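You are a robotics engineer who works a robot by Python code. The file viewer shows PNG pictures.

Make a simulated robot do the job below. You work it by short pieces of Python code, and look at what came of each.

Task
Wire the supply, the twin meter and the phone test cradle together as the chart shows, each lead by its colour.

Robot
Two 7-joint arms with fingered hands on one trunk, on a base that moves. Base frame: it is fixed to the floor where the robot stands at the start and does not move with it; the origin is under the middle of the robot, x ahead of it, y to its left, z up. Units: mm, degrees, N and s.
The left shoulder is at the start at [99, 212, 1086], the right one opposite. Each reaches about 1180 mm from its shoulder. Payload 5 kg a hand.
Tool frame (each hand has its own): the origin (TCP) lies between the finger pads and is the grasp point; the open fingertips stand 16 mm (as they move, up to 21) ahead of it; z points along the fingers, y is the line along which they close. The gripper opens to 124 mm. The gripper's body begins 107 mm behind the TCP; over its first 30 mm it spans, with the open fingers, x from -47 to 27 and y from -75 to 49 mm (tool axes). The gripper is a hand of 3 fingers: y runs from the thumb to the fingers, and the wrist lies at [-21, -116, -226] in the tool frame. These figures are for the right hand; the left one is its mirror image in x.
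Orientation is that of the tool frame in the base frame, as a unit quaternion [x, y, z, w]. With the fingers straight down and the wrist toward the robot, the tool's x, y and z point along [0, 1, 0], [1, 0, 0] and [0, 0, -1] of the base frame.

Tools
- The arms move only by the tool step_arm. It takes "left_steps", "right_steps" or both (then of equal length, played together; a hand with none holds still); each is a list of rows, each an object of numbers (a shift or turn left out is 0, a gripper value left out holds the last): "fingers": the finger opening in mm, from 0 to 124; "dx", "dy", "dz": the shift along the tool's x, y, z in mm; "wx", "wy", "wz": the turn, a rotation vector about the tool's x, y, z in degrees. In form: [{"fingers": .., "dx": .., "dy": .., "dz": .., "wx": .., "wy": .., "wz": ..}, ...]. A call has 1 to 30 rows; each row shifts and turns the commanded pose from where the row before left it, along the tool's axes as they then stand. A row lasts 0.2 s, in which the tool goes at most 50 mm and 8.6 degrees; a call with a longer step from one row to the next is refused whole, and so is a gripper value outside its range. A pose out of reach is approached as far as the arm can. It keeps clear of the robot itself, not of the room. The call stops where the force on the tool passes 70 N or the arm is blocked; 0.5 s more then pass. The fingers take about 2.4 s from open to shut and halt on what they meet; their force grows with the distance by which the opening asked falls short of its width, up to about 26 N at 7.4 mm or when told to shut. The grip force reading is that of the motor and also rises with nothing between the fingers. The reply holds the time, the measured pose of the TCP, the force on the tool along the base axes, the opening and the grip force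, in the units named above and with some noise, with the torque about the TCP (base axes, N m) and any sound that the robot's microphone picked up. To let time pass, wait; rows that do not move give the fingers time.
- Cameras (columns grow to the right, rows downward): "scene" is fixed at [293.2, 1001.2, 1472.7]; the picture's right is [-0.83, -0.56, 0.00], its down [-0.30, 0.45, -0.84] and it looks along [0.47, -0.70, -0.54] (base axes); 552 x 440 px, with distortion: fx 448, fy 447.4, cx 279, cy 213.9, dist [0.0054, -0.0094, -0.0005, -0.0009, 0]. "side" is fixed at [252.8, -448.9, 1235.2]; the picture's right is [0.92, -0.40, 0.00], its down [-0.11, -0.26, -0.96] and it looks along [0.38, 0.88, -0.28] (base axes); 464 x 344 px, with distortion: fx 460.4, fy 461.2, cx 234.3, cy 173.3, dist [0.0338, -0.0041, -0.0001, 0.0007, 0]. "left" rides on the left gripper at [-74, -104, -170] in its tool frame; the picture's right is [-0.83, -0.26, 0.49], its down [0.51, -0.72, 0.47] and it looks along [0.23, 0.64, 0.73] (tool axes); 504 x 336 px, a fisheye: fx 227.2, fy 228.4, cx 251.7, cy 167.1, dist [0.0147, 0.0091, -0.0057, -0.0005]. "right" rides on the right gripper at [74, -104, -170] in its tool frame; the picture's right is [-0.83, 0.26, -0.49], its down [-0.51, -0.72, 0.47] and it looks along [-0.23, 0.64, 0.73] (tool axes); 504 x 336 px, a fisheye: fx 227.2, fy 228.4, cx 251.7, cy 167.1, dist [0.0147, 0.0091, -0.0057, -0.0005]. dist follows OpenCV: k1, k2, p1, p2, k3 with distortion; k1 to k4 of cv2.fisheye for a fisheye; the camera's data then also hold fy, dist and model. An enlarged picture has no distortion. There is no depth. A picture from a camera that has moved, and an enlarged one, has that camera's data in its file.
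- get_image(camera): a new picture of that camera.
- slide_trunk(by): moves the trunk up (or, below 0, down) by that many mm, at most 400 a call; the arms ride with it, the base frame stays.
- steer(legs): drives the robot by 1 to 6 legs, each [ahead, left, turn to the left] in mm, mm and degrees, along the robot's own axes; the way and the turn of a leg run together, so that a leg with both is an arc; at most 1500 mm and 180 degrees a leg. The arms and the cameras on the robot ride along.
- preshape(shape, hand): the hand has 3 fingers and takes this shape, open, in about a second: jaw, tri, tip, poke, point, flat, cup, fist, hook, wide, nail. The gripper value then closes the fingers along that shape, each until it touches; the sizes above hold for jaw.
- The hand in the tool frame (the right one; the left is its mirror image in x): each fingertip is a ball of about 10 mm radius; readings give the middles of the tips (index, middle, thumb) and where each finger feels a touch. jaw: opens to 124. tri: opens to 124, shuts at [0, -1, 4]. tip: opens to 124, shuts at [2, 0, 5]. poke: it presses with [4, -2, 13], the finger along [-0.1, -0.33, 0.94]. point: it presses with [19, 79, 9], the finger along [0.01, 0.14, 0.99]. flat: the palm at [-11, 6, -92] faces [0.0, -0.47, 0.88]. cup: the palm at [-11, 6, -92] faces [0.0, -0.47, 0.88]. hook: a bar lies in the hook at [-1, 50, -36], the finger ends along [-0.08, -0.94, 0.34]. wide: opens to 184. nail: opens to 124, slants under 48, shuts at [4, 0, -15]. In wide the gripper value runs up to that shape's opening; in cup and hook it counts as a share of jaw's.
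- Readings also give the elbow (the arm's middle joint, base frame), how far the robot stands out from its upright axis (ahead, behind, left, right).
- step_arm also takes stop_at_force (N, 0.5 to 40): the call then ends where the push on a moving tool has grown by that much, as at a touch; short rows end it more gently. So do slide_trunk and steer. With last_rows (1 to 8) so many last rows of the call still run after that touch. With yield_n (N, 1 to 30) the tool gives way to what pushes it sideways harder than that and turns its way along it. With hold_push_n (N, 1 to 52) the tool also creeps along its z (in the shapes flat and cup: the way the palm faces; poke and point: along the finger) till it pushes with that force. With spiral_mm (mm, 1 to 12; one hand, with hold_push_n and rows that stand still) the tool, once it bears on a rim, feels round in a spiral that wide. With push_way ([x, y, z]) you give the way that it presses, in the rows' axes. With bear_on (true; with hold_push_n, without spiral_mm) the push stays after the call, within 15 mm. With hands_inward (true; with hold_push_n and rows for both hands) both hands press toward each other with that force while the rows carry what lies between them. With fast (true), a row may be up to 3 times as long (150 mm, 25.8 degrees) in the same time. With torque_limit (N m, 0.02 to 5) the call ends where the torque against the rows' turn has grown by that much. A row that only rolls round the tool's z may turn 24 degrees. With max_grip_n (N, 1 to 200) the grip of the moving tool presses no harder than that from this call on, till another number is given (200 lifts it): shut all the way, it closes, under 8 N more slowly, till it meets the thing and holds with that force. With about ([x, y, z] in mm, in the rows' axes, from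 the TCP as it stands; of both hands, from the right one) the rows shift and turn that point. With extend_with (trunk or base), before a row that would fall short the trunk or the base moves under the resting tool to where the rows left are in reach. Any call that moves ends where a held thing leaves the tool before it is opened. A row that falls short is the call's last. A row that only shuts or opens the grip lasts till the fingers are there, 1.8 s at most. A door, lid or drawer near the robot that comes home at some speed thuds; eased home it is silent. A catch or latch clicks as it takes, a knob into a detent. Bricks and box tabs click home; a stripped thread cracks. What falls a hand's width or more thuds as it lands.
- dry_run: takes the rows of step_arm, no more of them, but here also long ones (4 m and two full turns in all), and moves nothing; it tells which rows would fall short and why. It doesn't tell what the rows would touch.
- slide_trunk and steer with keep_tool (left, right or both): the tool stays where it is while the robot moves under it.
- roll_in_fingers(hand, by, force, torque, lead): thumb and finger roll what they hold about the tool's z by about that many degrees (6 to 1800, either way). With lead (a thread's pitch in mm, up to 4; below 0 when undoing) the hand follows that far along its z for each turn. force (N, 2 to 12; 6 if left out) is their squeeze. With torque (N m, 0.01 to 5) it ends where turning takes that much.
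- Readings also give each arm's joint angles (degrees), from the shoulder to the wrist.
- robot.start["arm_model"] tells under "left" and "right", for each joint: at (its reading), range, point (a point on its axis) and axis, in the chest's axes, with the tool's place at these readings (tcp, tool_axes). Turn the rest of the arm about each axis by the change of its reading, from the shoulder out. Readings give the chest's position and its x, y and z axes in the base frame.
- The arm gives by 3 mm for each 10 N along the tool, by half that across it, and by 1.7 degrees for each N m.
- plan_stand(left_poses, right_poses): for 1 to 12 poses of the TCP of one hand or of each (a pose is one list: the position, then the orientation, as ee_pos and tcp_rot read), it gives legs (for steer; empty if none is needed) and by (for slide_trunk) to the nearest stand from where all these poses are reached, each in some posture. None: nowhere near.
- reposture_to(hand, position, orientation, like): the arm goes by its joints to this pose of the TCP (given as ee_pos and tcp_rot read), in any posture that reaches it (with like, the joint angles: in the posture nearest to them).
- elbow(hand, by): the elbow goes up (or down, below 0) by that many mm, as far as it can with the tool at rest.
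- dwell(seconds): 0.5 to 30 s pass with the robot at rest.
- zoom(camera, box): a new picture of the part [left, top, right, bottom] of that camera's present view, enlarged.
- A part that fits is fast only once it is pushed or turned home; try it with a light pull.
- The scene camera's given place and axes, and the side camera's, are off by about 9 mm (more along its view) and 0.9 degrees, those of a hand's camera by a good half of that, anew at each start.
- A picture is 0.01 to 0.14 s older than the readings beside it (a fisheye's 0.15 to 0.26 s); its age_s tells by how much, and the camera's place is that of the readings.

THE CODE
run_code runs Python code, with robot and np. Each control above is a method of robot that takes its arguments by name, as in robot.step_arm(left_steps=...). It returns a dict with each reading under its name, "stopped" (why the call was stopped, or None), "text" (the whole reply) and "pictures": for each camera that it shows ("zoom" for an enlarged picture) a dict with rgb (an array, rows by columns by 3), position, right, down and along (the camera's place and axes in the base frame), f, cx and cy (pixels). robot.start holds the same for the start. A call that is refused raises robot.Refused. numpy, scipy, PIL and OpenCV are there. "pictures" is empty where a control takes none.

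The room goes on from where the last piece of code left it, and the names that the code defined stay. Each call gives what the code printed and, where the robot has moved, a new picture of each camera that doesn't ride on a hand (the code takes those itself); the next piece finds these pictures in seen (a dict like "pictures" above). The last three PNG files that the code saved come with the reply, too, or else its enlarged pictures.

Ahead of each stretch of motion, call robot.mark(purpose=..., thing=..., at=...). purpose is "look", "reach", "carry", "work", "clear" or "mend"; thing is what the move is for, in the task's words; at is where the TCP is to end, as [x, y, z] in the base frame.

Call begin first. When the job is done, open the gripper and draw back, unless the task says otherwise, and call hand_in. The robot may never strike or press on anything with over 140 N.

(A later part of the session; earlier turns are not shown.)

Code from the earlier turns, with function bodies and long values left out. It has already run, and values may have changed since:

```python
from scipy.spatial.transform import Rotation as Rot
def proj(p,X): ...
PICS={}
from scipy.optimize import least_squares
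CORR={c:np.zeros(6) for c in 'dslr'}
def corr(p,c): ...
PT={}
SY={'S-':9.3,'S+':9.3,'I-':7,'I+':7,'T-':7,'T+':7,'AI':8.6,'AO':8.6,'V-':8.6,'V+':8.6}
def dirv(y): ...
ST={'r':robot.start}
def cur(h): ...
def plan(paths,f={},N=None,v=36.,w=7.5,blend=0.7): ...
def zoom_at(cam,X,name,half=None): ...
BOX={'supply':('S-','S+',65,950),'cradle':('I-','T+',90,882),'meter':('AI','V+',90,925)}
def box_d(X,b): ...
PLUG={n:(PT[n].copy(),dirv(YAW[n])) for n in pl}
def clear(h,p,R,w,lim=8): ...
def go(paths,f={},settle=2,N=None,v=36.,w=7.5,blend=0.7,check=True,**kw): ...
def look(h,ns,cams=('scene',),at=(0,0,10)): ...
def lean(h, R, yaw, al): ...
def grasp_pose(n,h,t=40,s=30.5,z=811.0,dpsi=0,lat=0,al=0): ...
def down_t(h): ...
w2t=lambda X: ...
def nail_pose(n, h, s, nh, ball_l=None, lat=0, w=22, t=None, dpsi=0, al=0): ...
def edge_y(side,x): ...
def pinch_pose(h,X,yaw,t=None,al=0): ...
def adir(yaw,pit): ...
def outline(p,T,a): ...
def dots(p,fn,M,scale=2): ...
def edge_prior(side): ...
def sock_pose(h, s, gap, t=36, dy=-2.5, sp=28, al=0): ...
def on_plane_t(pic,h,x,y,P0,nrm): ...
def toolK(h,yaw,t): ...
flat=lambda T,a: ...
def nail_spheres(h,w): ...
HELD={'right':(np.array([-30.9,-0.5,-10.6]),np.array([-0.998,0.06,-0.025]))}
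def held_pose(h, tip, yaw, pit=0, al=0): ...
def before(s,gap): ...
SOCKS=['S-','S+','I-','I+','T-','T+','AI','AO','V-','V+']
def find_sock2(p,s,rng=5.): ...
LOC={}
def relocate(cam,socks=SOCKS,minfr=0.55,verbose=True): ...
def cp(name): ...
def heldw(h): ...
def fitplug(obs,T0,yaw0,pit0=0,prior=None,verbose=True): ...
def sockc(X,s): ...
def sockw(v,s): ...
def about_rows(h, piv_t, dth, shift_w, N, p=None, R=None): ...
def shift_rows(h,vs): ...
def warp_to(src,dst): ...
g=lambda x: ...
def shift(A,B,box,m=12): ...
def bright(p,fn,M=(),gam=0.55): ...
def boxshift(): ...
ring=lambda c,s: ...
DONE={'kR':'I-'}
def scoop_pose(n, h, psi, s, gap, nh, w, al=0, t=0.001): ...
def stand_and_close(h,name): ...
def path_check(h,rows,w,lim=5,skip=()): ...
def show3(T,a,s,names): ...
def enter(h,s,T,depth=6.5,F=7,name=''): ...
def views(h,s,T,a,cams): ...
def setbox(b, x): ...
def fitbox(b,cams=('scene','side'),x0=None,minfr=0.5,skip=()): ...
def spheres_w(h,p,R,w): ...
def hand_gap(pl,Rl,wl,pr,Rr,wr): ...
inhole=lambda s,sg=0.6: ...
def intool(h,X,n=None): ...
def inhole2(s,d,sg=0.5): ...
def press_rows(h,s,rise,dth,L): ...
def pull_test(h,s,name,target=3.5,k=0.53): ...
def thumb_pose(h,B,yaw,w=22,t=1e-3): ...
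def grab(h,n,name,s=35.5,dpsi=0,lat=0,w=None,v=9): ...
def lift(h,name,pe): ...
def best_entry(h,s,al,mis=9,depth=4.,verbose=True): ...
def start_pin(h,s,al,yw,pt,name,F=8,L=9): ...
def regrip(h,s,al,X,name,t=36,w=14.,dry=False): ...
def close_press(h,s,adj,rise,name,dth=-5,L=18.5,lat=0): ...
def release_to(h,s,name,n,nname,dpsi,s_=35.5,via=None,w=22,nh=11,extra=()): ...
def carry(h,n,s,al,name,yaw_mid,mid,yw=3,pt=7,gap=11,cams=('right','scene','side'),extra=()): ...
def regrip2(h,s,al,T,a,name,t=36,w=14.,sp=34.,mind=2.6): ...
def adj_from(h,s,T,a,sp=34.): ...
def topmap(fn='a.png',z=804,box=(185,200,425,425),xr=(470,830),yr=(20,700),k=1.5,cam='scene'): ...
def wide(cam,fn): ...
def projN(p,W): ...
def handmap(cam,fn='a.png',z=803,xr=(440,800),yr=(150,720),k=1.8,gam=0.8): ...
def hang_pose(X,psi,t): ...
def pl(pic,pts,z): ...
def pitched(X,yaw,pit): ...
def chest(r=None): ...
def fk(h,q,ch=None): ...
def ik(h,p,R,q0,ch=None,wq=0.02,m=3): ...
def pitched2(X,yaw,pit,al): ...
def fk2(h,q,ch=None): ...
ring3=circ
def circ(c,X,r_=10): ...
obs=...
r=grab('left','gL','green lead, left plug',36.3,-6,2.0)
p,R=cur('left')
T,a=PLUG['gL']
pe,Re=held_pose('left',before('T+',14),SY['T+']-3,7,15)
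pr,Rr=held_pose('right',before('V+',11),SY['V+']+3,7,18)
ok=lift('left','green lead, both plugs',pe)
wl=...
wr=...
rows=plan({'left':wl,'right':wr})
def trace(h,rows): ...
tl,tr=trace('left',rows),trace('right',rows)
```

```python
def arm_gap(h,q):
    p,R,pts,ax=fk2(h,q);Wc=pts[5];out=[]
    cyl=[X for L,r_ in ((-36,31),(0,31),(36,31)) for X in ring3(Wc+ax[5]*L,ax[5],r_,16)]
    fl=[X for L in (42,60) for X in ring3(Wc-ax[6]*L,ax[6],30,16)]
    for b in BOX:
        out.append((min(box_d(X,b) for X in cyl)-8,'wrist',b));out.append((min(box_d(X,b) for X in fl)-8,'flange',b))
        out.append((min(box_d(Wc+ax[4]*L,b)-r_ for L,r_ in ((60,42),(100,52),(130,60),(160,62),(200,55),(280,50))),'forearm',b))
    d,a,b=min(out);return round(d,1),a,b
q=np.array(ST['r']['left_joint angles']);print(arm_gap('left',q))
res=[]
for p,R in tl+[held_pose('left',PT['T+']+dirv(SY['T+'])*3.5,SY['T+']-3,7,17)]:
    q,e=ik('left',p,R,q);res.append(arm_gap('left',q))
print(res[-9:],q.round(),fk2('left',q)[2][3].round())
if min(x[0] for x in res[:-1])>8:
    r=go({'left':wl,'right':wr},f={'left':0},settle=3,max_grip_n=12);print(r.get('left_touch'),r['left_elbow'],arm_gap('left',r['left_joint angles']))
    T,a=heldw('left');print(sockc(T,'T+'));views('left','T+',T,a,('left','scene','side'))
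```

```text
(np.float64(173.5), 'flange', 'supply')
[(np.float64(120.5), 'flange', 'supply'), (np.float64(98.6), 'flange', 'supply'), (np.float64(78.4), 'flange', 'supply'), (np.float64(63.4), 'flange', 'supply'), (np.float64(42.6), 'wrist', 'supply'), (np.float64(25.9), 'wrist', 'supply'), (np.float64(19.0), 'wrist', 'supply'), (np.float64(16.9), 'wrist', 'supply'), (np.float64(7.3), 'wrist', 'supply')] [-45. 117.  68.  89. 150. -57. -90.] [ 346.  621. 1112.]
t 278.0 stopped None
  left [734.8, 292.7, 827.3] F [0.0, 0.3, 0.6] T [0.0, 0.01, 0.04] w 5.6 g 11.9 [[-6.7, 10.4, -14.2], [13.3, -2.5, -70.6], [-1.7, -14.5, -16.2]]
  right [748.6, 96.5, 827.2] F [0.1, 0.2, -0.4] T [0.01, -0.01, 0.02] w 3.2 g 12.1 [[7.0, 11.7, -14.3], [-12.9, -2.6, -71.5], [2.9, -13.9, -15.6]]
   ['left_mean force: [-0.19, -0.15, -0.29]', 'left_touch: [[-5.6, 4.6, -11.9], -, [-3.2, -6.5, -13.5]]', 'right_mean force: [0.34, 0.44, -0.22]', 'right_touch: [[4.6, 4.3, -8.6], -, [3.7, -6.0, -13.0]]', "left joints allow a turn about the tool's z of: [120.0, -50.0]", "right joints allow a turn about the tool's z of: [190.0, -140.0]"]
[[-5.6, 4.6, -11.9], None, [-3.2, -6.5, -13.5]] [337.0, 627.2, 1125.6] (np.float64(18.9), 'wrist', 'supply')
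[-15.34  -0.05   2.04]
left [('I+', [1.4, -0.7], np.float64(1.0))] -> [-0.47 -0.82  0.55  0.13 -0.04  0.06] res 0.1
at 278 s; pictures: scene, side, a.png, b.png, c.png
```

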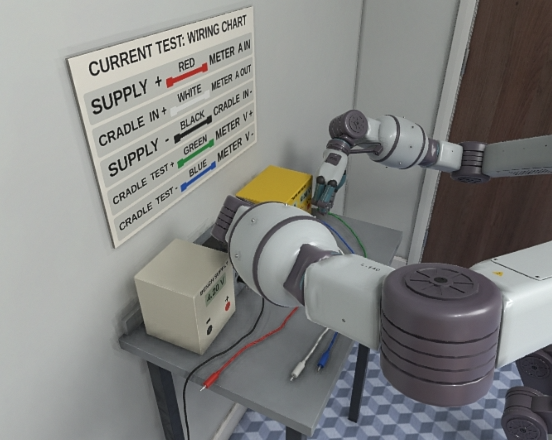

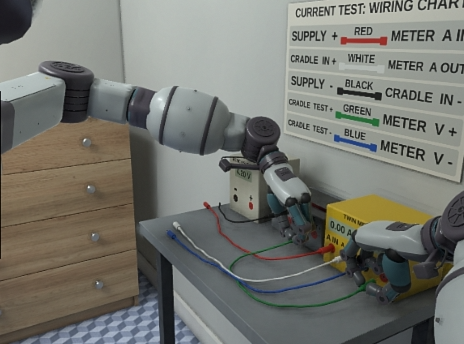

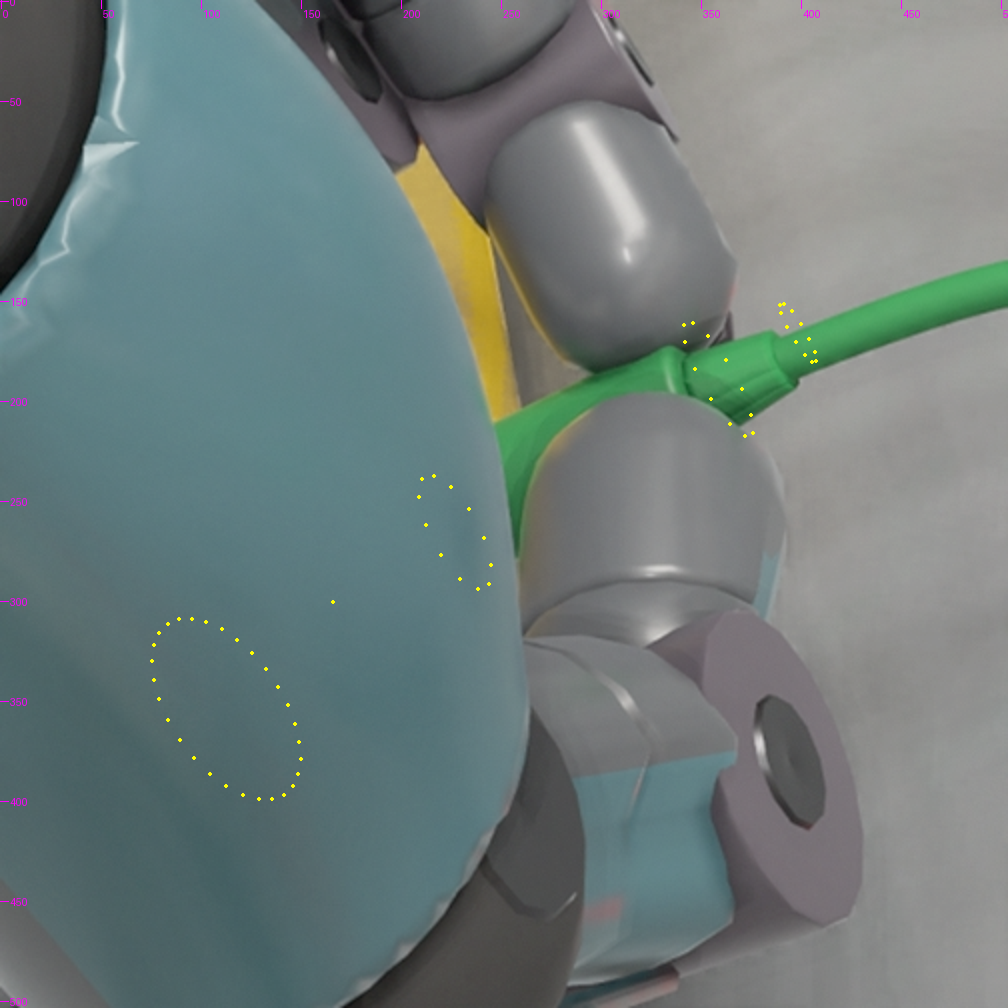

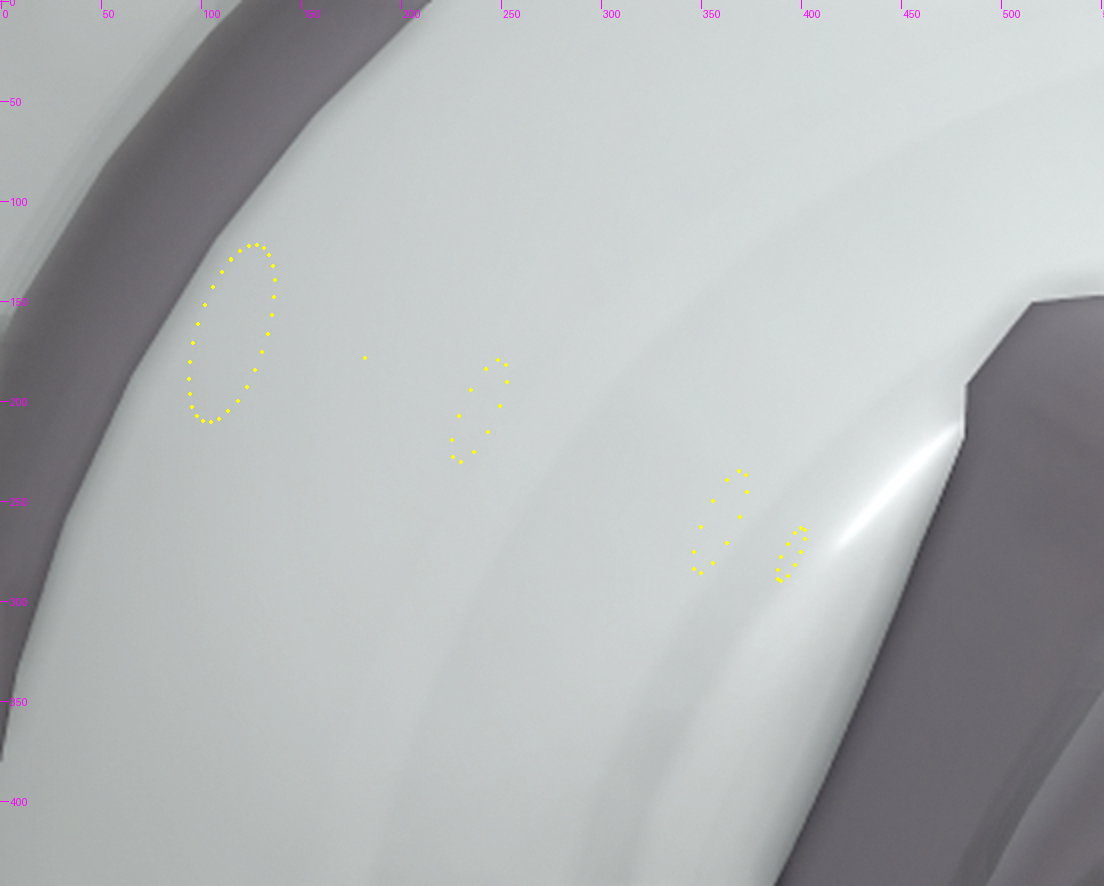

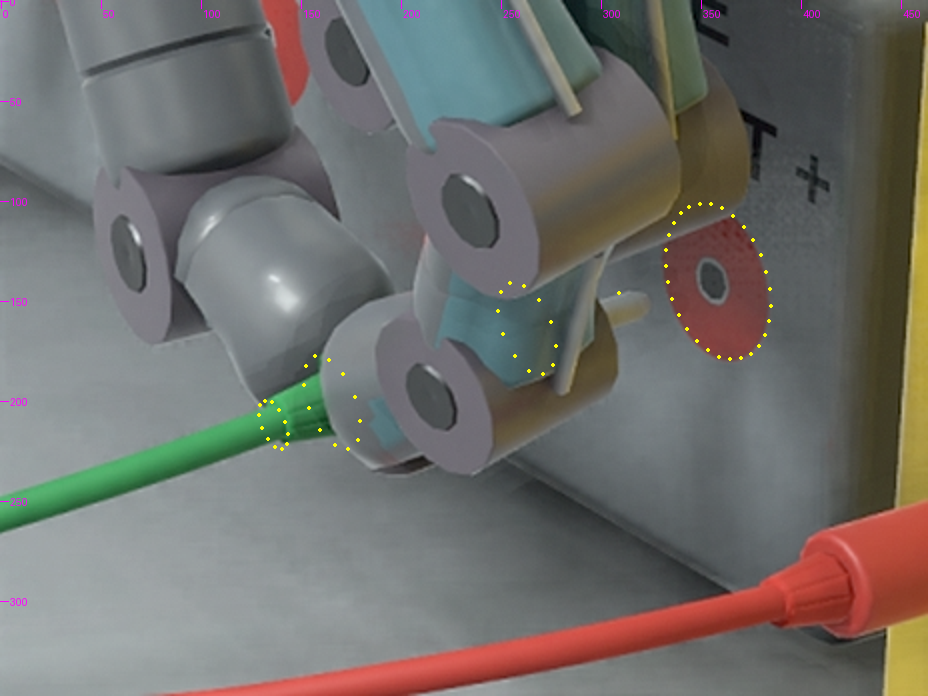

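```python
wide('right','a.png');wide('left','c.png')
relocate('right',socks=['V+','I+','T-','T+','S+','S-'])
T,a=heldw('left');q=zoom_at('right',T-a*15,'r_m',30);bright(q,'b.png',outline(cp('r_m'),T,a)+ring(cp('r_m'),'T+'),0.7)
```

```text
right [] -> [0. 0. 0. 0. 0. 0.] res None
at 278 s; pictures: a.png, c.png, b.png
```

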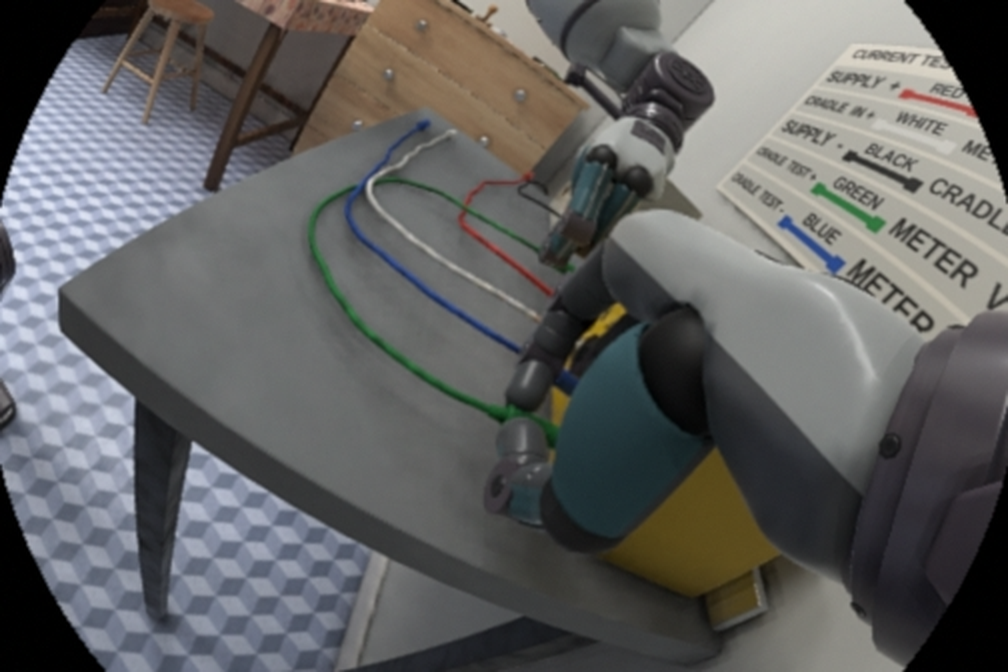

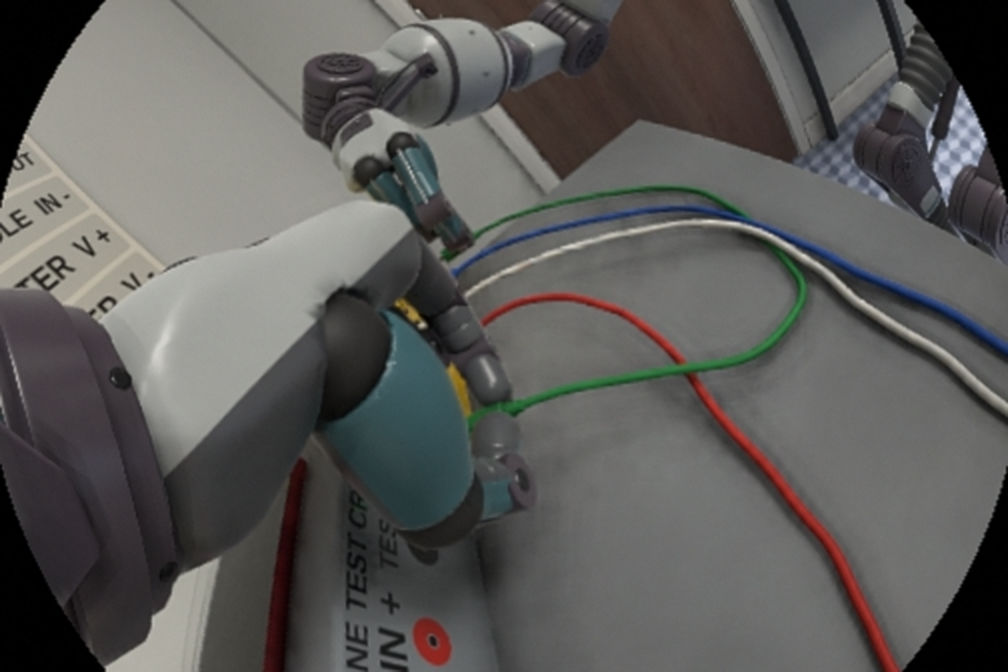

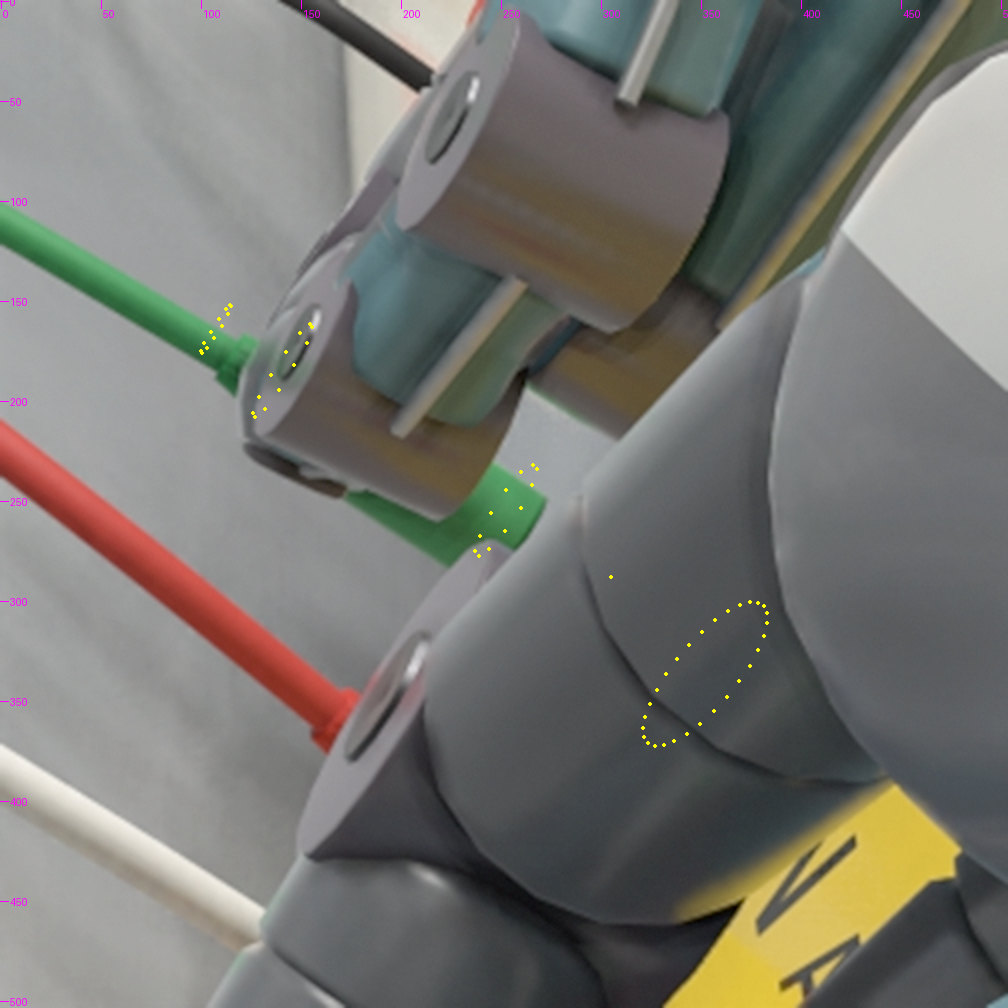

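```python
def pin_cam(name,pairs,sg=(1,1,1,.1,.1,.1)):
    # refine a picture's camera so that known points fall on given 2x pixels
    L=name[0];p=PICS[name];x0=LOC[L][1] if L in LOC and p['st']['t']==LOC[L][0] else np.zeros(6)
    def f(x): return np.concatenate([(proj(corr(p,CORR[L]+x0+x),X)-(np.array(uv)/2-.5))*np.linalg.norm(X-p['position'])/p['f']/0.15 for X,uv in pairs]+[x/np.array(sg)])
    so=least_squares(f,np.zeros(6));LOC[L]=(p['st']['t'],x0+so.x);print(name,'cam fix',so.x)
print((proj(cp('d_m'),PT['T+'])+.5)*2)
pin_cam('d_m',[(PT['T+'],(712,281))])
obs=[('d_m',0,647,305,0.35),('d_m','p',620,293,0.3),('d_m','p',628,325,0.3),('d_m',49.7,278,423,0.5),('l_m','e',520,412),('l_m','e',590,376),('l_m','e',655,350),('l_m',49.7,783,358,0.4),('l_m','b',690,366,0.5),
 ('r_m','e',500,468,1.5),('r_m','e',540,494,1.5),('r_m','e',380,517,1.5),('r_m','e',440,561,1.5),('r_m',49.7,232,360,1.5)]
T0,a0=heldw('left');T,a=fitplug(obs,T0,4,7);p,R=cur('left');print(sockc(T,'T+'),R.T@(T-p),R.T@a)
bright(PICS['d_m'],'a.png',outline(cp('d_m'),T,a)+ring(cp('d_m'),'T+'),0.75);bright(PICS['l_m'],'b.png',outline(cp('l_m'),T,a),0.75)
```

```text
[717.68 281.39]
d_m cam fix [ 0.16  0.01 -0.03 -0.    0.03 -0.  ]
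tip [767.   294.79 841.79] yaw -1.1 pitch 7.6 sd [0.26 0.49 0.31 0.89 0.62]
  res d/0:[0.4, -1.0] d/p:[0.1] d/p:[-0.7] d/49.7:[0.7, -0.2] l/e:[0.6] l/e:[1.0] l/e:[-0.6] l/49.7:[-0.0, -0.1] l/b:[-1.7] r/e:[-0.7] r/e:[-0.6] r/e:[0.5] r/e:[0.8] r/49.7:[-0.7, -0.7]
[-13.39  -4.03   1.92] [ 33.56   2.08 -10.97] [ 1.    0.06 -0.02]
at 278 s; pictures: a.png, b.png
```

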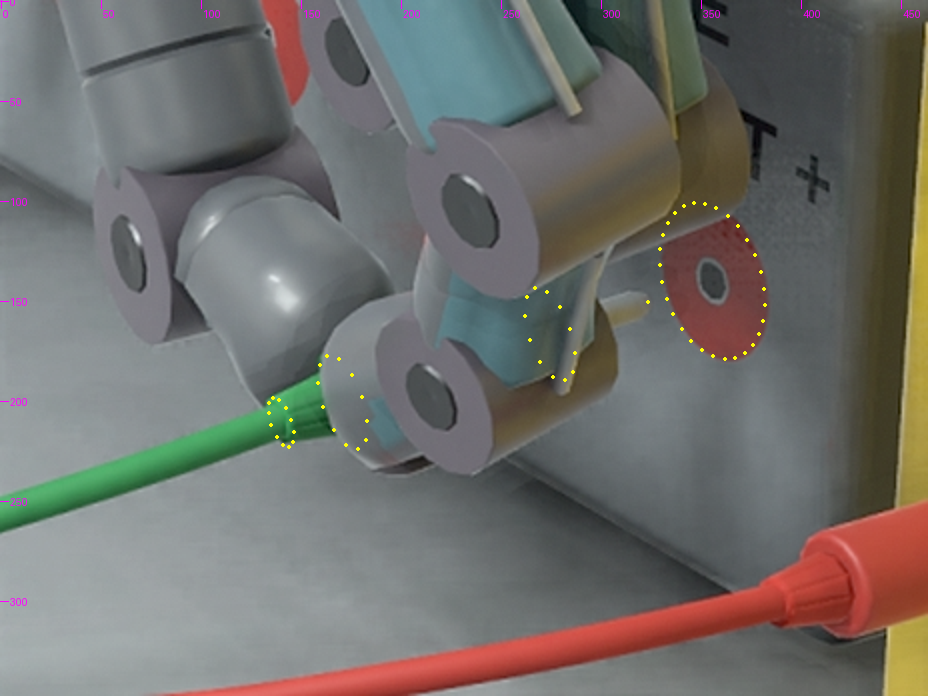

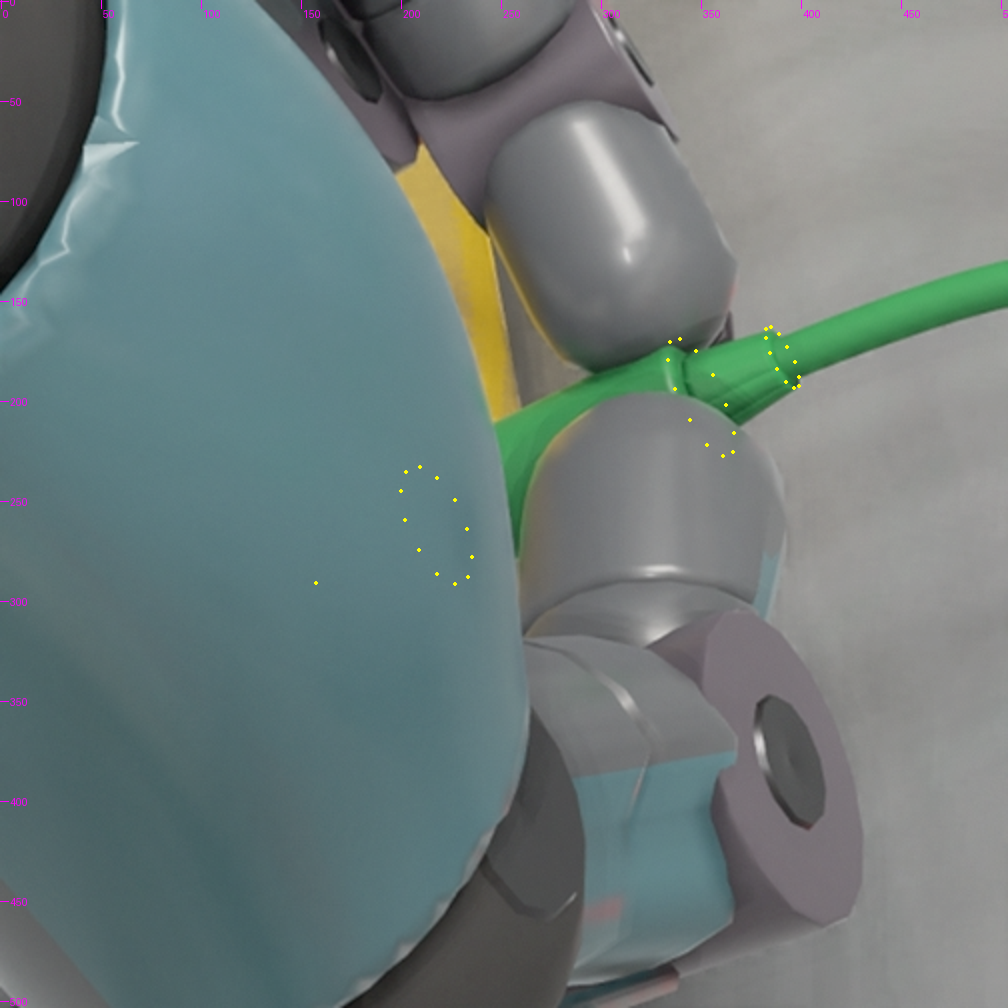

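```python
Ta,aa=T,a
LOC['d']=(LOC['d'][0],LOC['d'][1]-np.array([0.16,0.01,-0.03,0,0.03,0]))
T,a=fitplug(obs,T0,4,7);print(sockc(T,'T+'),sockc(Ta,'T+'))
T=(T*2+Ta)/3;a=(a*2+aa)/3
HELD['left']=(R.T@(T-p),R.T@a);print(HELD['left'])
q=np.array(ST['r']['left_joint angles'])
for al in (16,18):
    for yw,pt in [(-3,7.5),(-5,6.5),(-7,4.5)]:
        pe,Re=held_pose('left',PT['T+']+dirv(SY['T+'])*3.5,SY['T+']+yw,pt,al);print(al,yw,pt,[c for c in clear('left',pe,Re,5,8) if c[2] not in('gL',) and c[1]!='wrist'],arm_gap('left',ik('left',pe,Re,q)[0]))
```

```text
tip [765.99 294.63 842.02] yaw -1.5 pitch 8.1 sd [0.26 0.48 0.31 0.89 0.6 ]
  res d/0:[0.2, -0.9] d/p:[0.2] d/p:[-0.8] d/49.7:[0.3, 0.4] l/e:[0.2] l/e:[0.9] l/e:[-0.5] l/49.7:[1.9, 1.1] l/b:[-2.4] r/e:[-0.8] r/e:[-0.8] r/e:[0.6] r/e:[0.9] r/49.7:[-1.4, -0.6]
[-14.41  -4.06   2.16] [-13.39  -4.03   1.92]
(array([ 32.91,   2.21, -11.17]), array([ 1.  ,  0.07, -0.02]))
16 -3 7.5 [(3.8, 'mpip', 'meter'), (6.9, 'mpip', 'cradle'), (7.1, 'mdip', 'cradle')] (np.float64(9.5), 'wrist', 'supply')
16 -5 6.5 [(4.6, 'mpip', 'meter'), (6.5, 'mdip', 'cradle'), (7.1, 'mpip', 'cradle')] (np.float64(8.9), 'wrist', 'supply')
16 -7 4.5 [(5.2, 'mpip', 'meter'), (5.3, 'mdip', 'cradle'), (6.8, 'mpip', 'cradle')] (np.float64(9.3), 'wrist', 'supply')
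18 -3 7.5 [(5.0, 'mpip', 'meter'), (6.7, 'mpip', 'cradle'), (7.1, 'mdip', 'cradle')] (np.float64(2.6), 'wrist', 'supply')
18 -5 6.5 [(5.8, 'mpip', 'meter'), (6.4, 'mdip', 'cradle'), (6.9, 'mpip', 'cradle')] (np.float64(1.9), 'wrist', 'supply')
18 -7 4.5 [(5.2, 'mdip', 'cradle'), (6.4, 'mpip', 'meter'), (6.6, 'mpip', 'cradle')] (np.float64(2.4), 'wrist', 'supply')
at 278 s; pictures: none, as the robot has not moved
```

```python
T,a=start_pin('left','T+',16,-4,7,'green lead into cradle TEST+',L=10.5)
print(ST['r'].get('left_touch'))
views('left','T+',T,a,('left','side'))
```

```text
t 280.6 stopped None
  left [753.3, 297.3, 824.6] F [-6.4, -0.2, -0.3] T [0.01, -0.1, 0.04] w 4.2 g 12.3 [[-6.7, 10.3, -13.6], [13.3, -2.5, -70.6], [-4.2, -14.2, -17.0]]
   ['left_mean force: [-7.1, -1.17, -0.29]', 'left_touch: [[-4.5, 4.3, -11.1], -, [-4.1, -5.8, -12.6]]', 'right_mean force: [0.19, -0.26, 0.05]', 'right_touch: [[4.6, 4.2, -8.6], -, [3.9, -6.0, -13.5]]', "left joints allow a turn about the tool's z of: [120.0, -70.0]"]
tip by readings [ 5.12  0.53 -1.07]
[[-4.5, 4.3, -11.1], None, [-4.1, -5.8, -12.6]]
left [('I+', [0.1, -1.0], np.float64(1.0))] -> [-0.52 -0.23  0.09  0.03 -0.05  0.04] res 0.1
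at 281 s; pictures: scene, side, a.png, b.png
```

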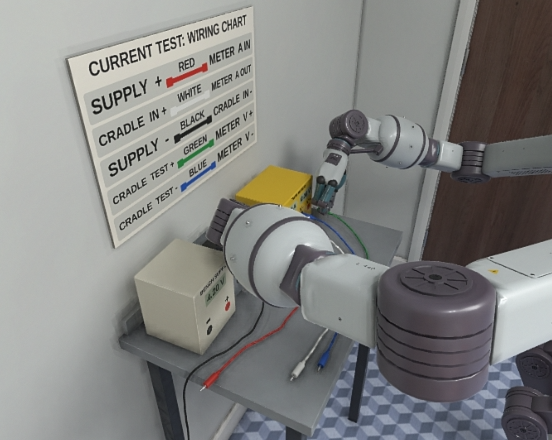

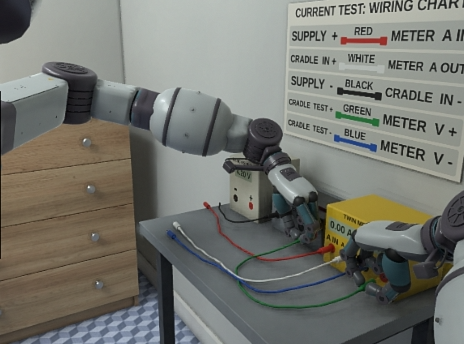

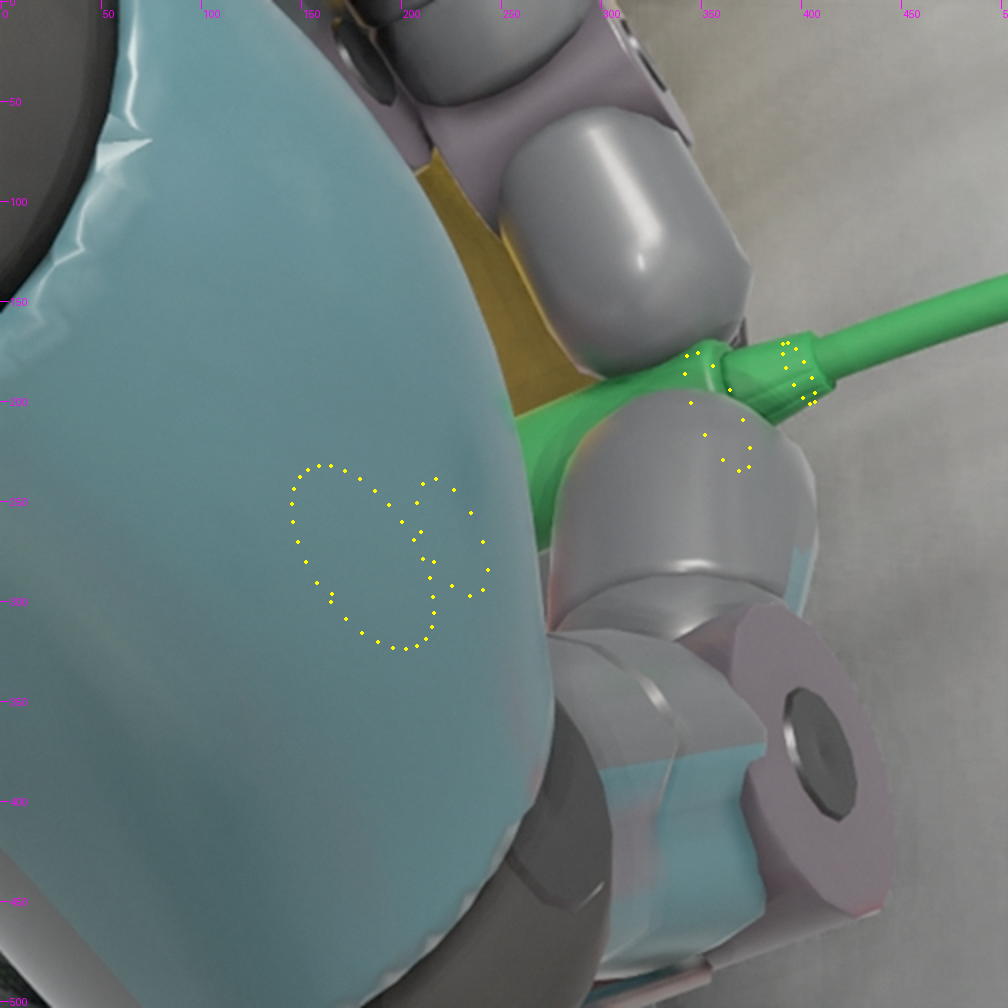

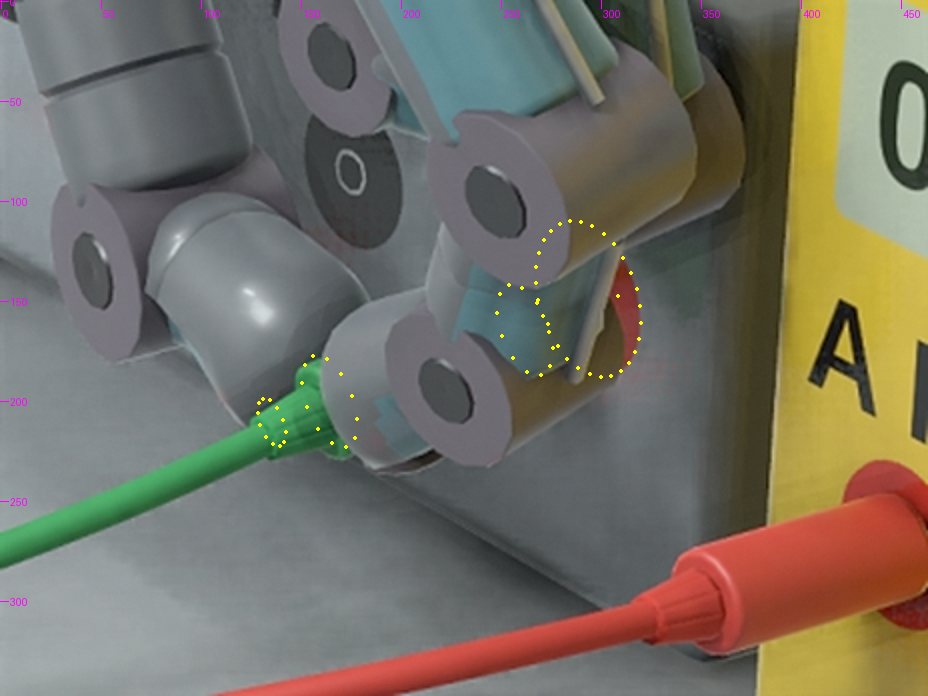

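```python
T0,a0=heldw('left')
relocate('right',socks=[]);q=zoom_at('right',T0-a0*15,'r_m',30)
obs=[('d_m',49.7,262,440,0.4),('d_m','e',312,360,0.5),('d_m','e',345,456,0.5),('l_m','e',530,412),('l_m','e',590,386),('l_m','e',690,345),('l_m',49.7,822,358,0.4),('l_m','b',724,358,0.6)]
T,a=fitplug(obs,T0,3,7);print(sockc(T,'T+'),sockc(T-a*49.7,'T+'))
bright(PICS['d_m'],'a.png',outline(cp('d_m'),T,a)+ring(cp('d_m'),'T+'),0.75);bright(PICS['r_m'],'b.png',outline(cp('r_m'),T,a)+ring(cp('r_m'),'T+'),0.75)
```

```text
right [] -> [0. 0. 0. 0. 0. 0.] res None
tip [781.96 302.11 842.6 ] yaw 5.0 pitch 13.1 sd [0.6  1.73 1.54 2.37 2.08]
  res d/49.7:[0.7, -0.2] d/e:[0.1] d/e:[0.6] l/e:[-0.0] l/e:[0.2] l/e:[-0.1] l/49.7:[-0.0, 0.3] l/b:[-0.8]
[2.36 1.39 2.74] [-46.     3.2   -8.55]
at 281 s; pictures: a.png, b.png
```

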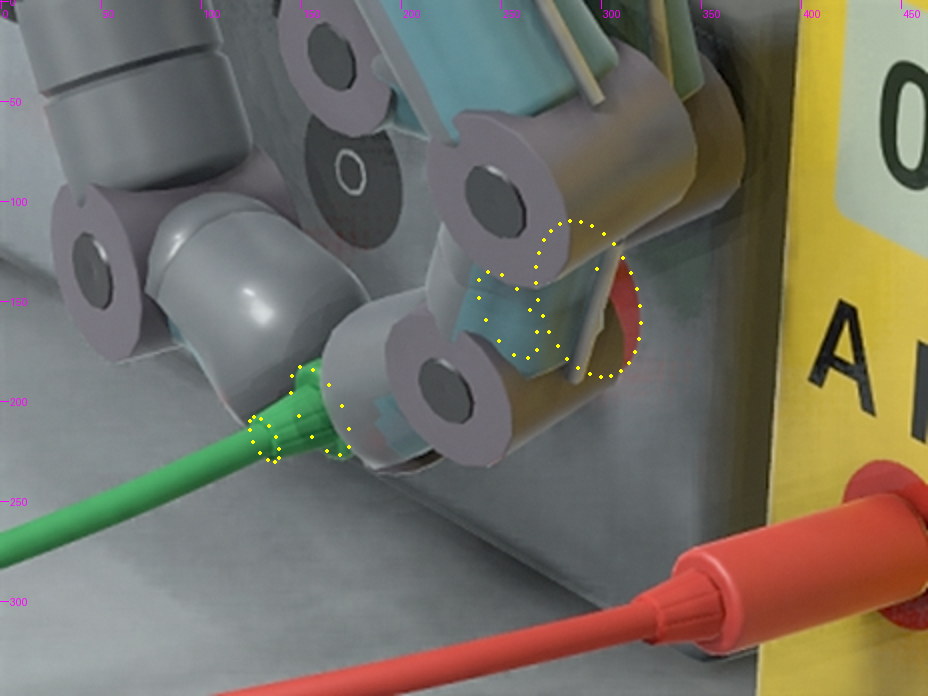

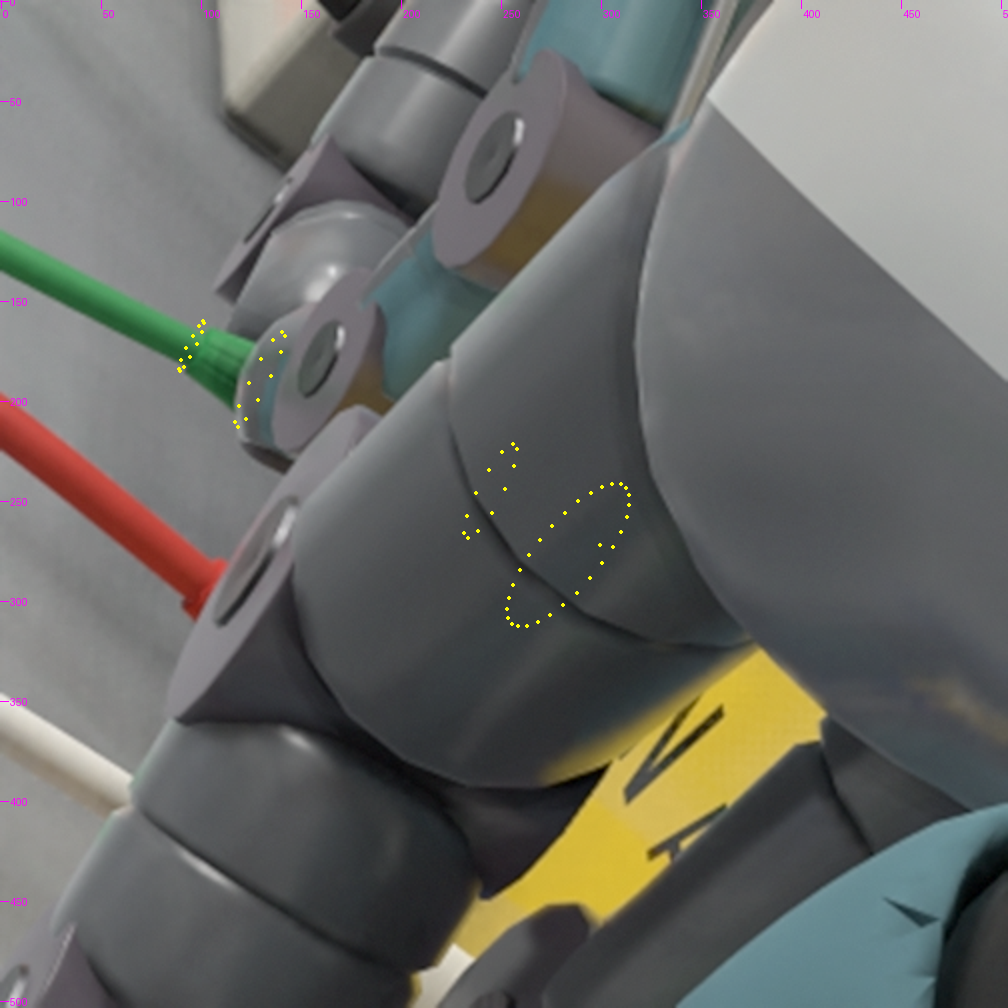

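```python
T,a=fitplug(obs,T0,3,7,prior=inhole2('T+',3.0));print(sockc(T,'T+'))
if sockc(T,'T+')[0]>=2.5:
    r=regrip2('left','T+',17,T,a,'green lead into cradle TEST+',mind=2.5)
    views('left','T+',T,a,('left','side'))
```

```text
tip [782.57 300.48 840.61] yaw 2.9 pitch 10.4 sd [0.26 0.53 0.5  0.82 0.75]
  res d/49.7:[0.6, -0.9] d/e:[0.8] d/e:[0.2] l/e:[0.5] l/e:[0.5] l/e:[-0.2] l/49.7:[-0.2, -0.1] l/b:[-1.1]
[ 2.77 -0.3   0.74]
depth [ 2.77 -0.3   0.74] pinch by readings [-31.87   4.25  -4.51] plug point [-30.58   2.15  -5.42] push 6.375644697815226
clear []
t 284.2 stopped None
  left [762.2, 296.0, 826.2] F [0.0, -0.2, -0.1] T [-0.02, -0.03, 0.0] w 13.9 g 0.0 [[-5.3, 16.7, -13.7], [12.4, -4.2, -56.9], [-2.5, -17.7, -16.4]]
   ['left_mean force: [0.1, -0.15, 0.16]', 'right_mean force: [-0.17, 0.1, 0.04]', 'right_touch: [[3.9, 4.3, -9.2], -, [3.5, -6.8, -12.9]]', "left joints allow a turn about the tool's z of: [220.0, -80.0]"]
[-5.3, 16.7, -13.7] [-30.18 -15.97  -1.11]
[-2.5, -17.7, -16.4] [-29.7   18.07  -7.39]
left [('I+', [0.9, -0.0], np.float64(1.0)), ('V+', [2.7, 0.6], np.float64(0.56))] -> [-0.03 -0.49  0.13  0.1   0.09  0.1 ] res 0.1
at 284 s; pictures: scene, side, a.png, b.png
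```

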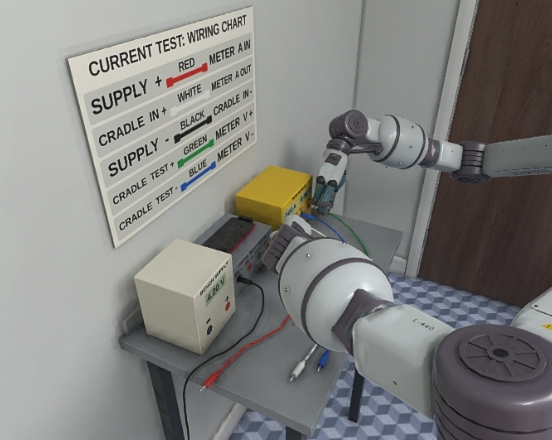

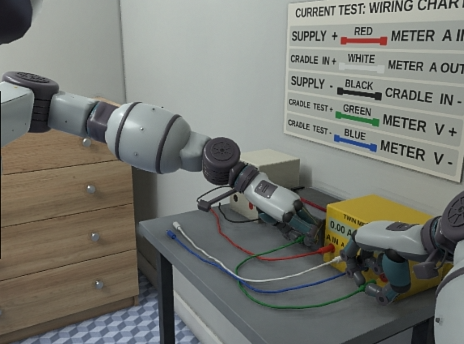

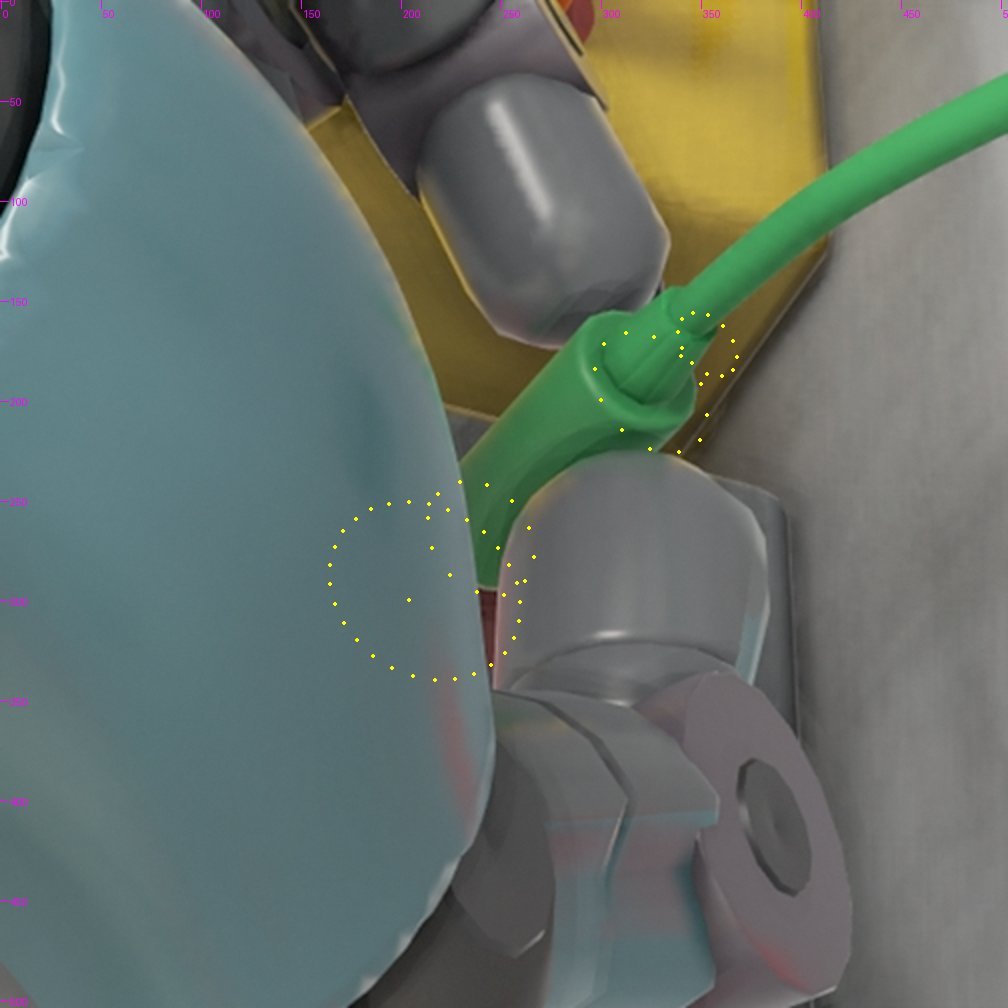

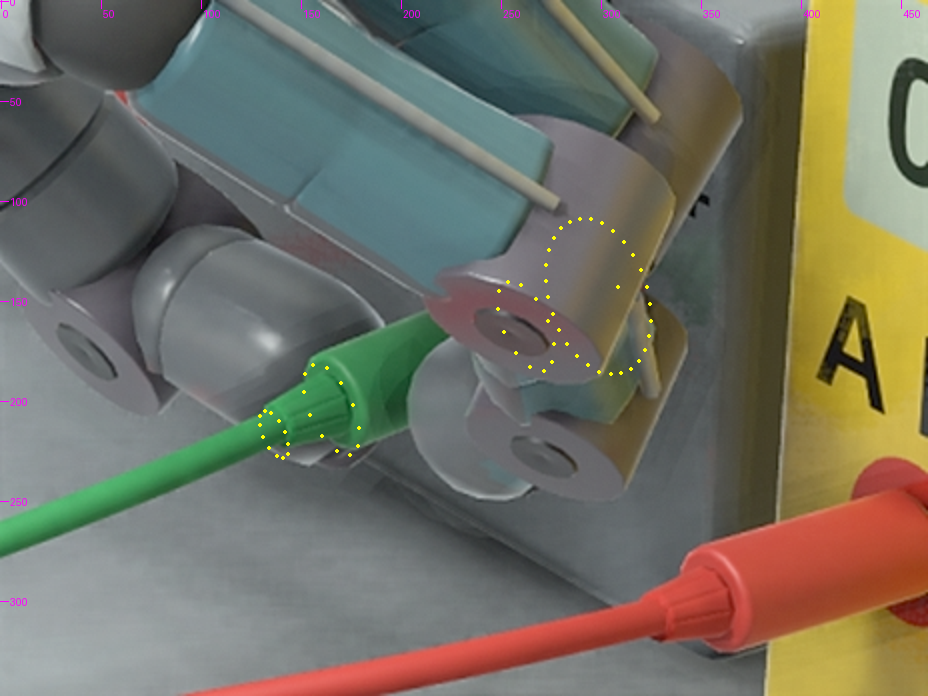

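```python
relocate('left',socks=['I+'])
obs=[('l_m','e',480,443),('l_m','e',570,346),('l_m','e',672,438),('l_m',49.7,690,312,0.4),('l_m','b',694,392,0.5),('d_m','e',340,345),('d_m','e',420,316),('d_m','e',380,440),('d_m','e',403,431),('d_m',49.7,277,427,0.4)]
T,a=fitplug(obs,T,5,9,prior=inhole2('T+',3.1));print(sockc(T,'T+'))
adj,X=adj_from('left','T+',T,a);print(adj,X)
```

```text
left [('I+', [0.9, -0.0], np.float64(1.0))] -> [-0.01 -0.46  0.33  0.08  0.    0.01] res 0.1
tip [782.34 300.75 840.07] yaw 5.3 pitch 7.6 sd [0.28 0.5  0.42 0.78 0.67]
  res l/e:[0.3] l/e:[0.1] l/e:[0.9] l/49.7:[-0.7, 0.6] l/b:[-0.1] d/e:[1.5] d/e:[0.4] d/e:[0.8] d/e:[1.0] d/49.7:[0.6, -0.3]
[ 2.57 -0.01  0.2 ]
plug point [-31.12   1.08  -4.27] adj by hand cam [ 0.18  0.1  -0.07] by readings [-0.08 -0.68  0.04]
[ 0.09 -0.17 -0.03] [-31.12   1.08  -4.27]
at 284 s; pictures: 1266_zoom.png
```

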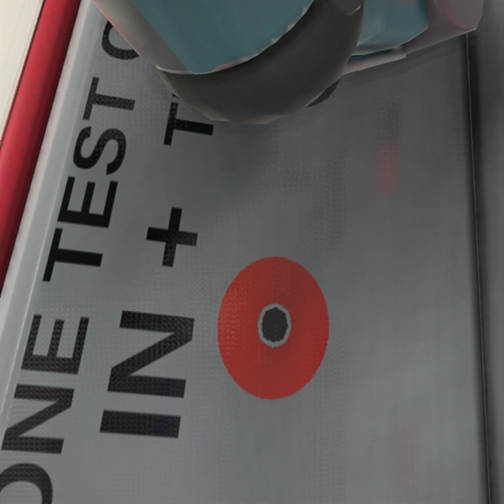

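```python
G=np.array([-4.7,-1.2,-15.5]);_,p1,R1=about_rows('left',G,-2,sockw([10.8,-0.6,4.2],'T+'),2);print(clear('left',p1,R1,8,8))
r=close_press('left','T+',adj,4.2,'green lead into cradle TEST+',dth=-2,L=19,lat=-0.6)
print([l for l in r['text'].split('\n') if 'heard' in l or 'sound' in l])
views('left','T+',PT['T+']+dirv(SY['T+'])*13.5,dirv(SY['T+']),('left','side'))
```

```text
[(2.3, 'mpip', 'meter'), (4.6, 'mpip', 'cradle'), (6.2, 'mdip', 'cradle')]
t 285.8 stopped None
  left [762.0, 295.9, 826.1] F [-0.4, 0.7, -0.3] T [0.02, -0.01, 0.03] w 6.6 g 19.7 [[-6.6, 12.2, -15.2], [11.8, -4.4, -66.7], [-2.8, -14.1, -17.0]]
   ['left_touch: [[-5.5, 5.8, -15.9], -, [-3.3, -5.2, -17.2]]', 'right_touch: [[4.5, 4.6, -8.8], -, [4.0, -7.7, -13.3]]', "left joints allow a turn about the tool's z of: [220.0, -80.0]"]
t 288.6 stopped None
  left [774.9, 295.7, 830.4] F [-11.8, 0.4, -2.7] T [0.03, -0.11, 0.04] w 7.4 g 19.9 [[-6.6, 12.2, -15.2], [12.2, -2.9, -70.7], [-3.9, -13.9, -16.7]]
   ['left_mean force: [-11.23, -0.67, -2.27]', 'left_touch: [[-6.9, 4.8, -16.7], -, [-4.6, -5.5, -17.6]]', 'right_mean force: [0.07, 0.04, -0.02]', 'right_touch: [[4.2, 4.3, -8.4], -, [4.0, -7.1, -13.3]]', "left joints allow a turn about the tool's z of: [200.0, -70.0]", 'heard: snap']
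pinch moved [13.12 -1.65  4.7 ] now [-17.95  -0.05   0.06]
['heard: snap']
left [('I+', [1.0, -1.8], np.float64(1.0)), ('V+', [-1.3, -1.4], np.float64(0.59))] -> [-1.23 -0.59  1.27 -0.04 -0.06  0.17] res 0.2
at 289 s; pictures: scene, side, a.png, b.png
```

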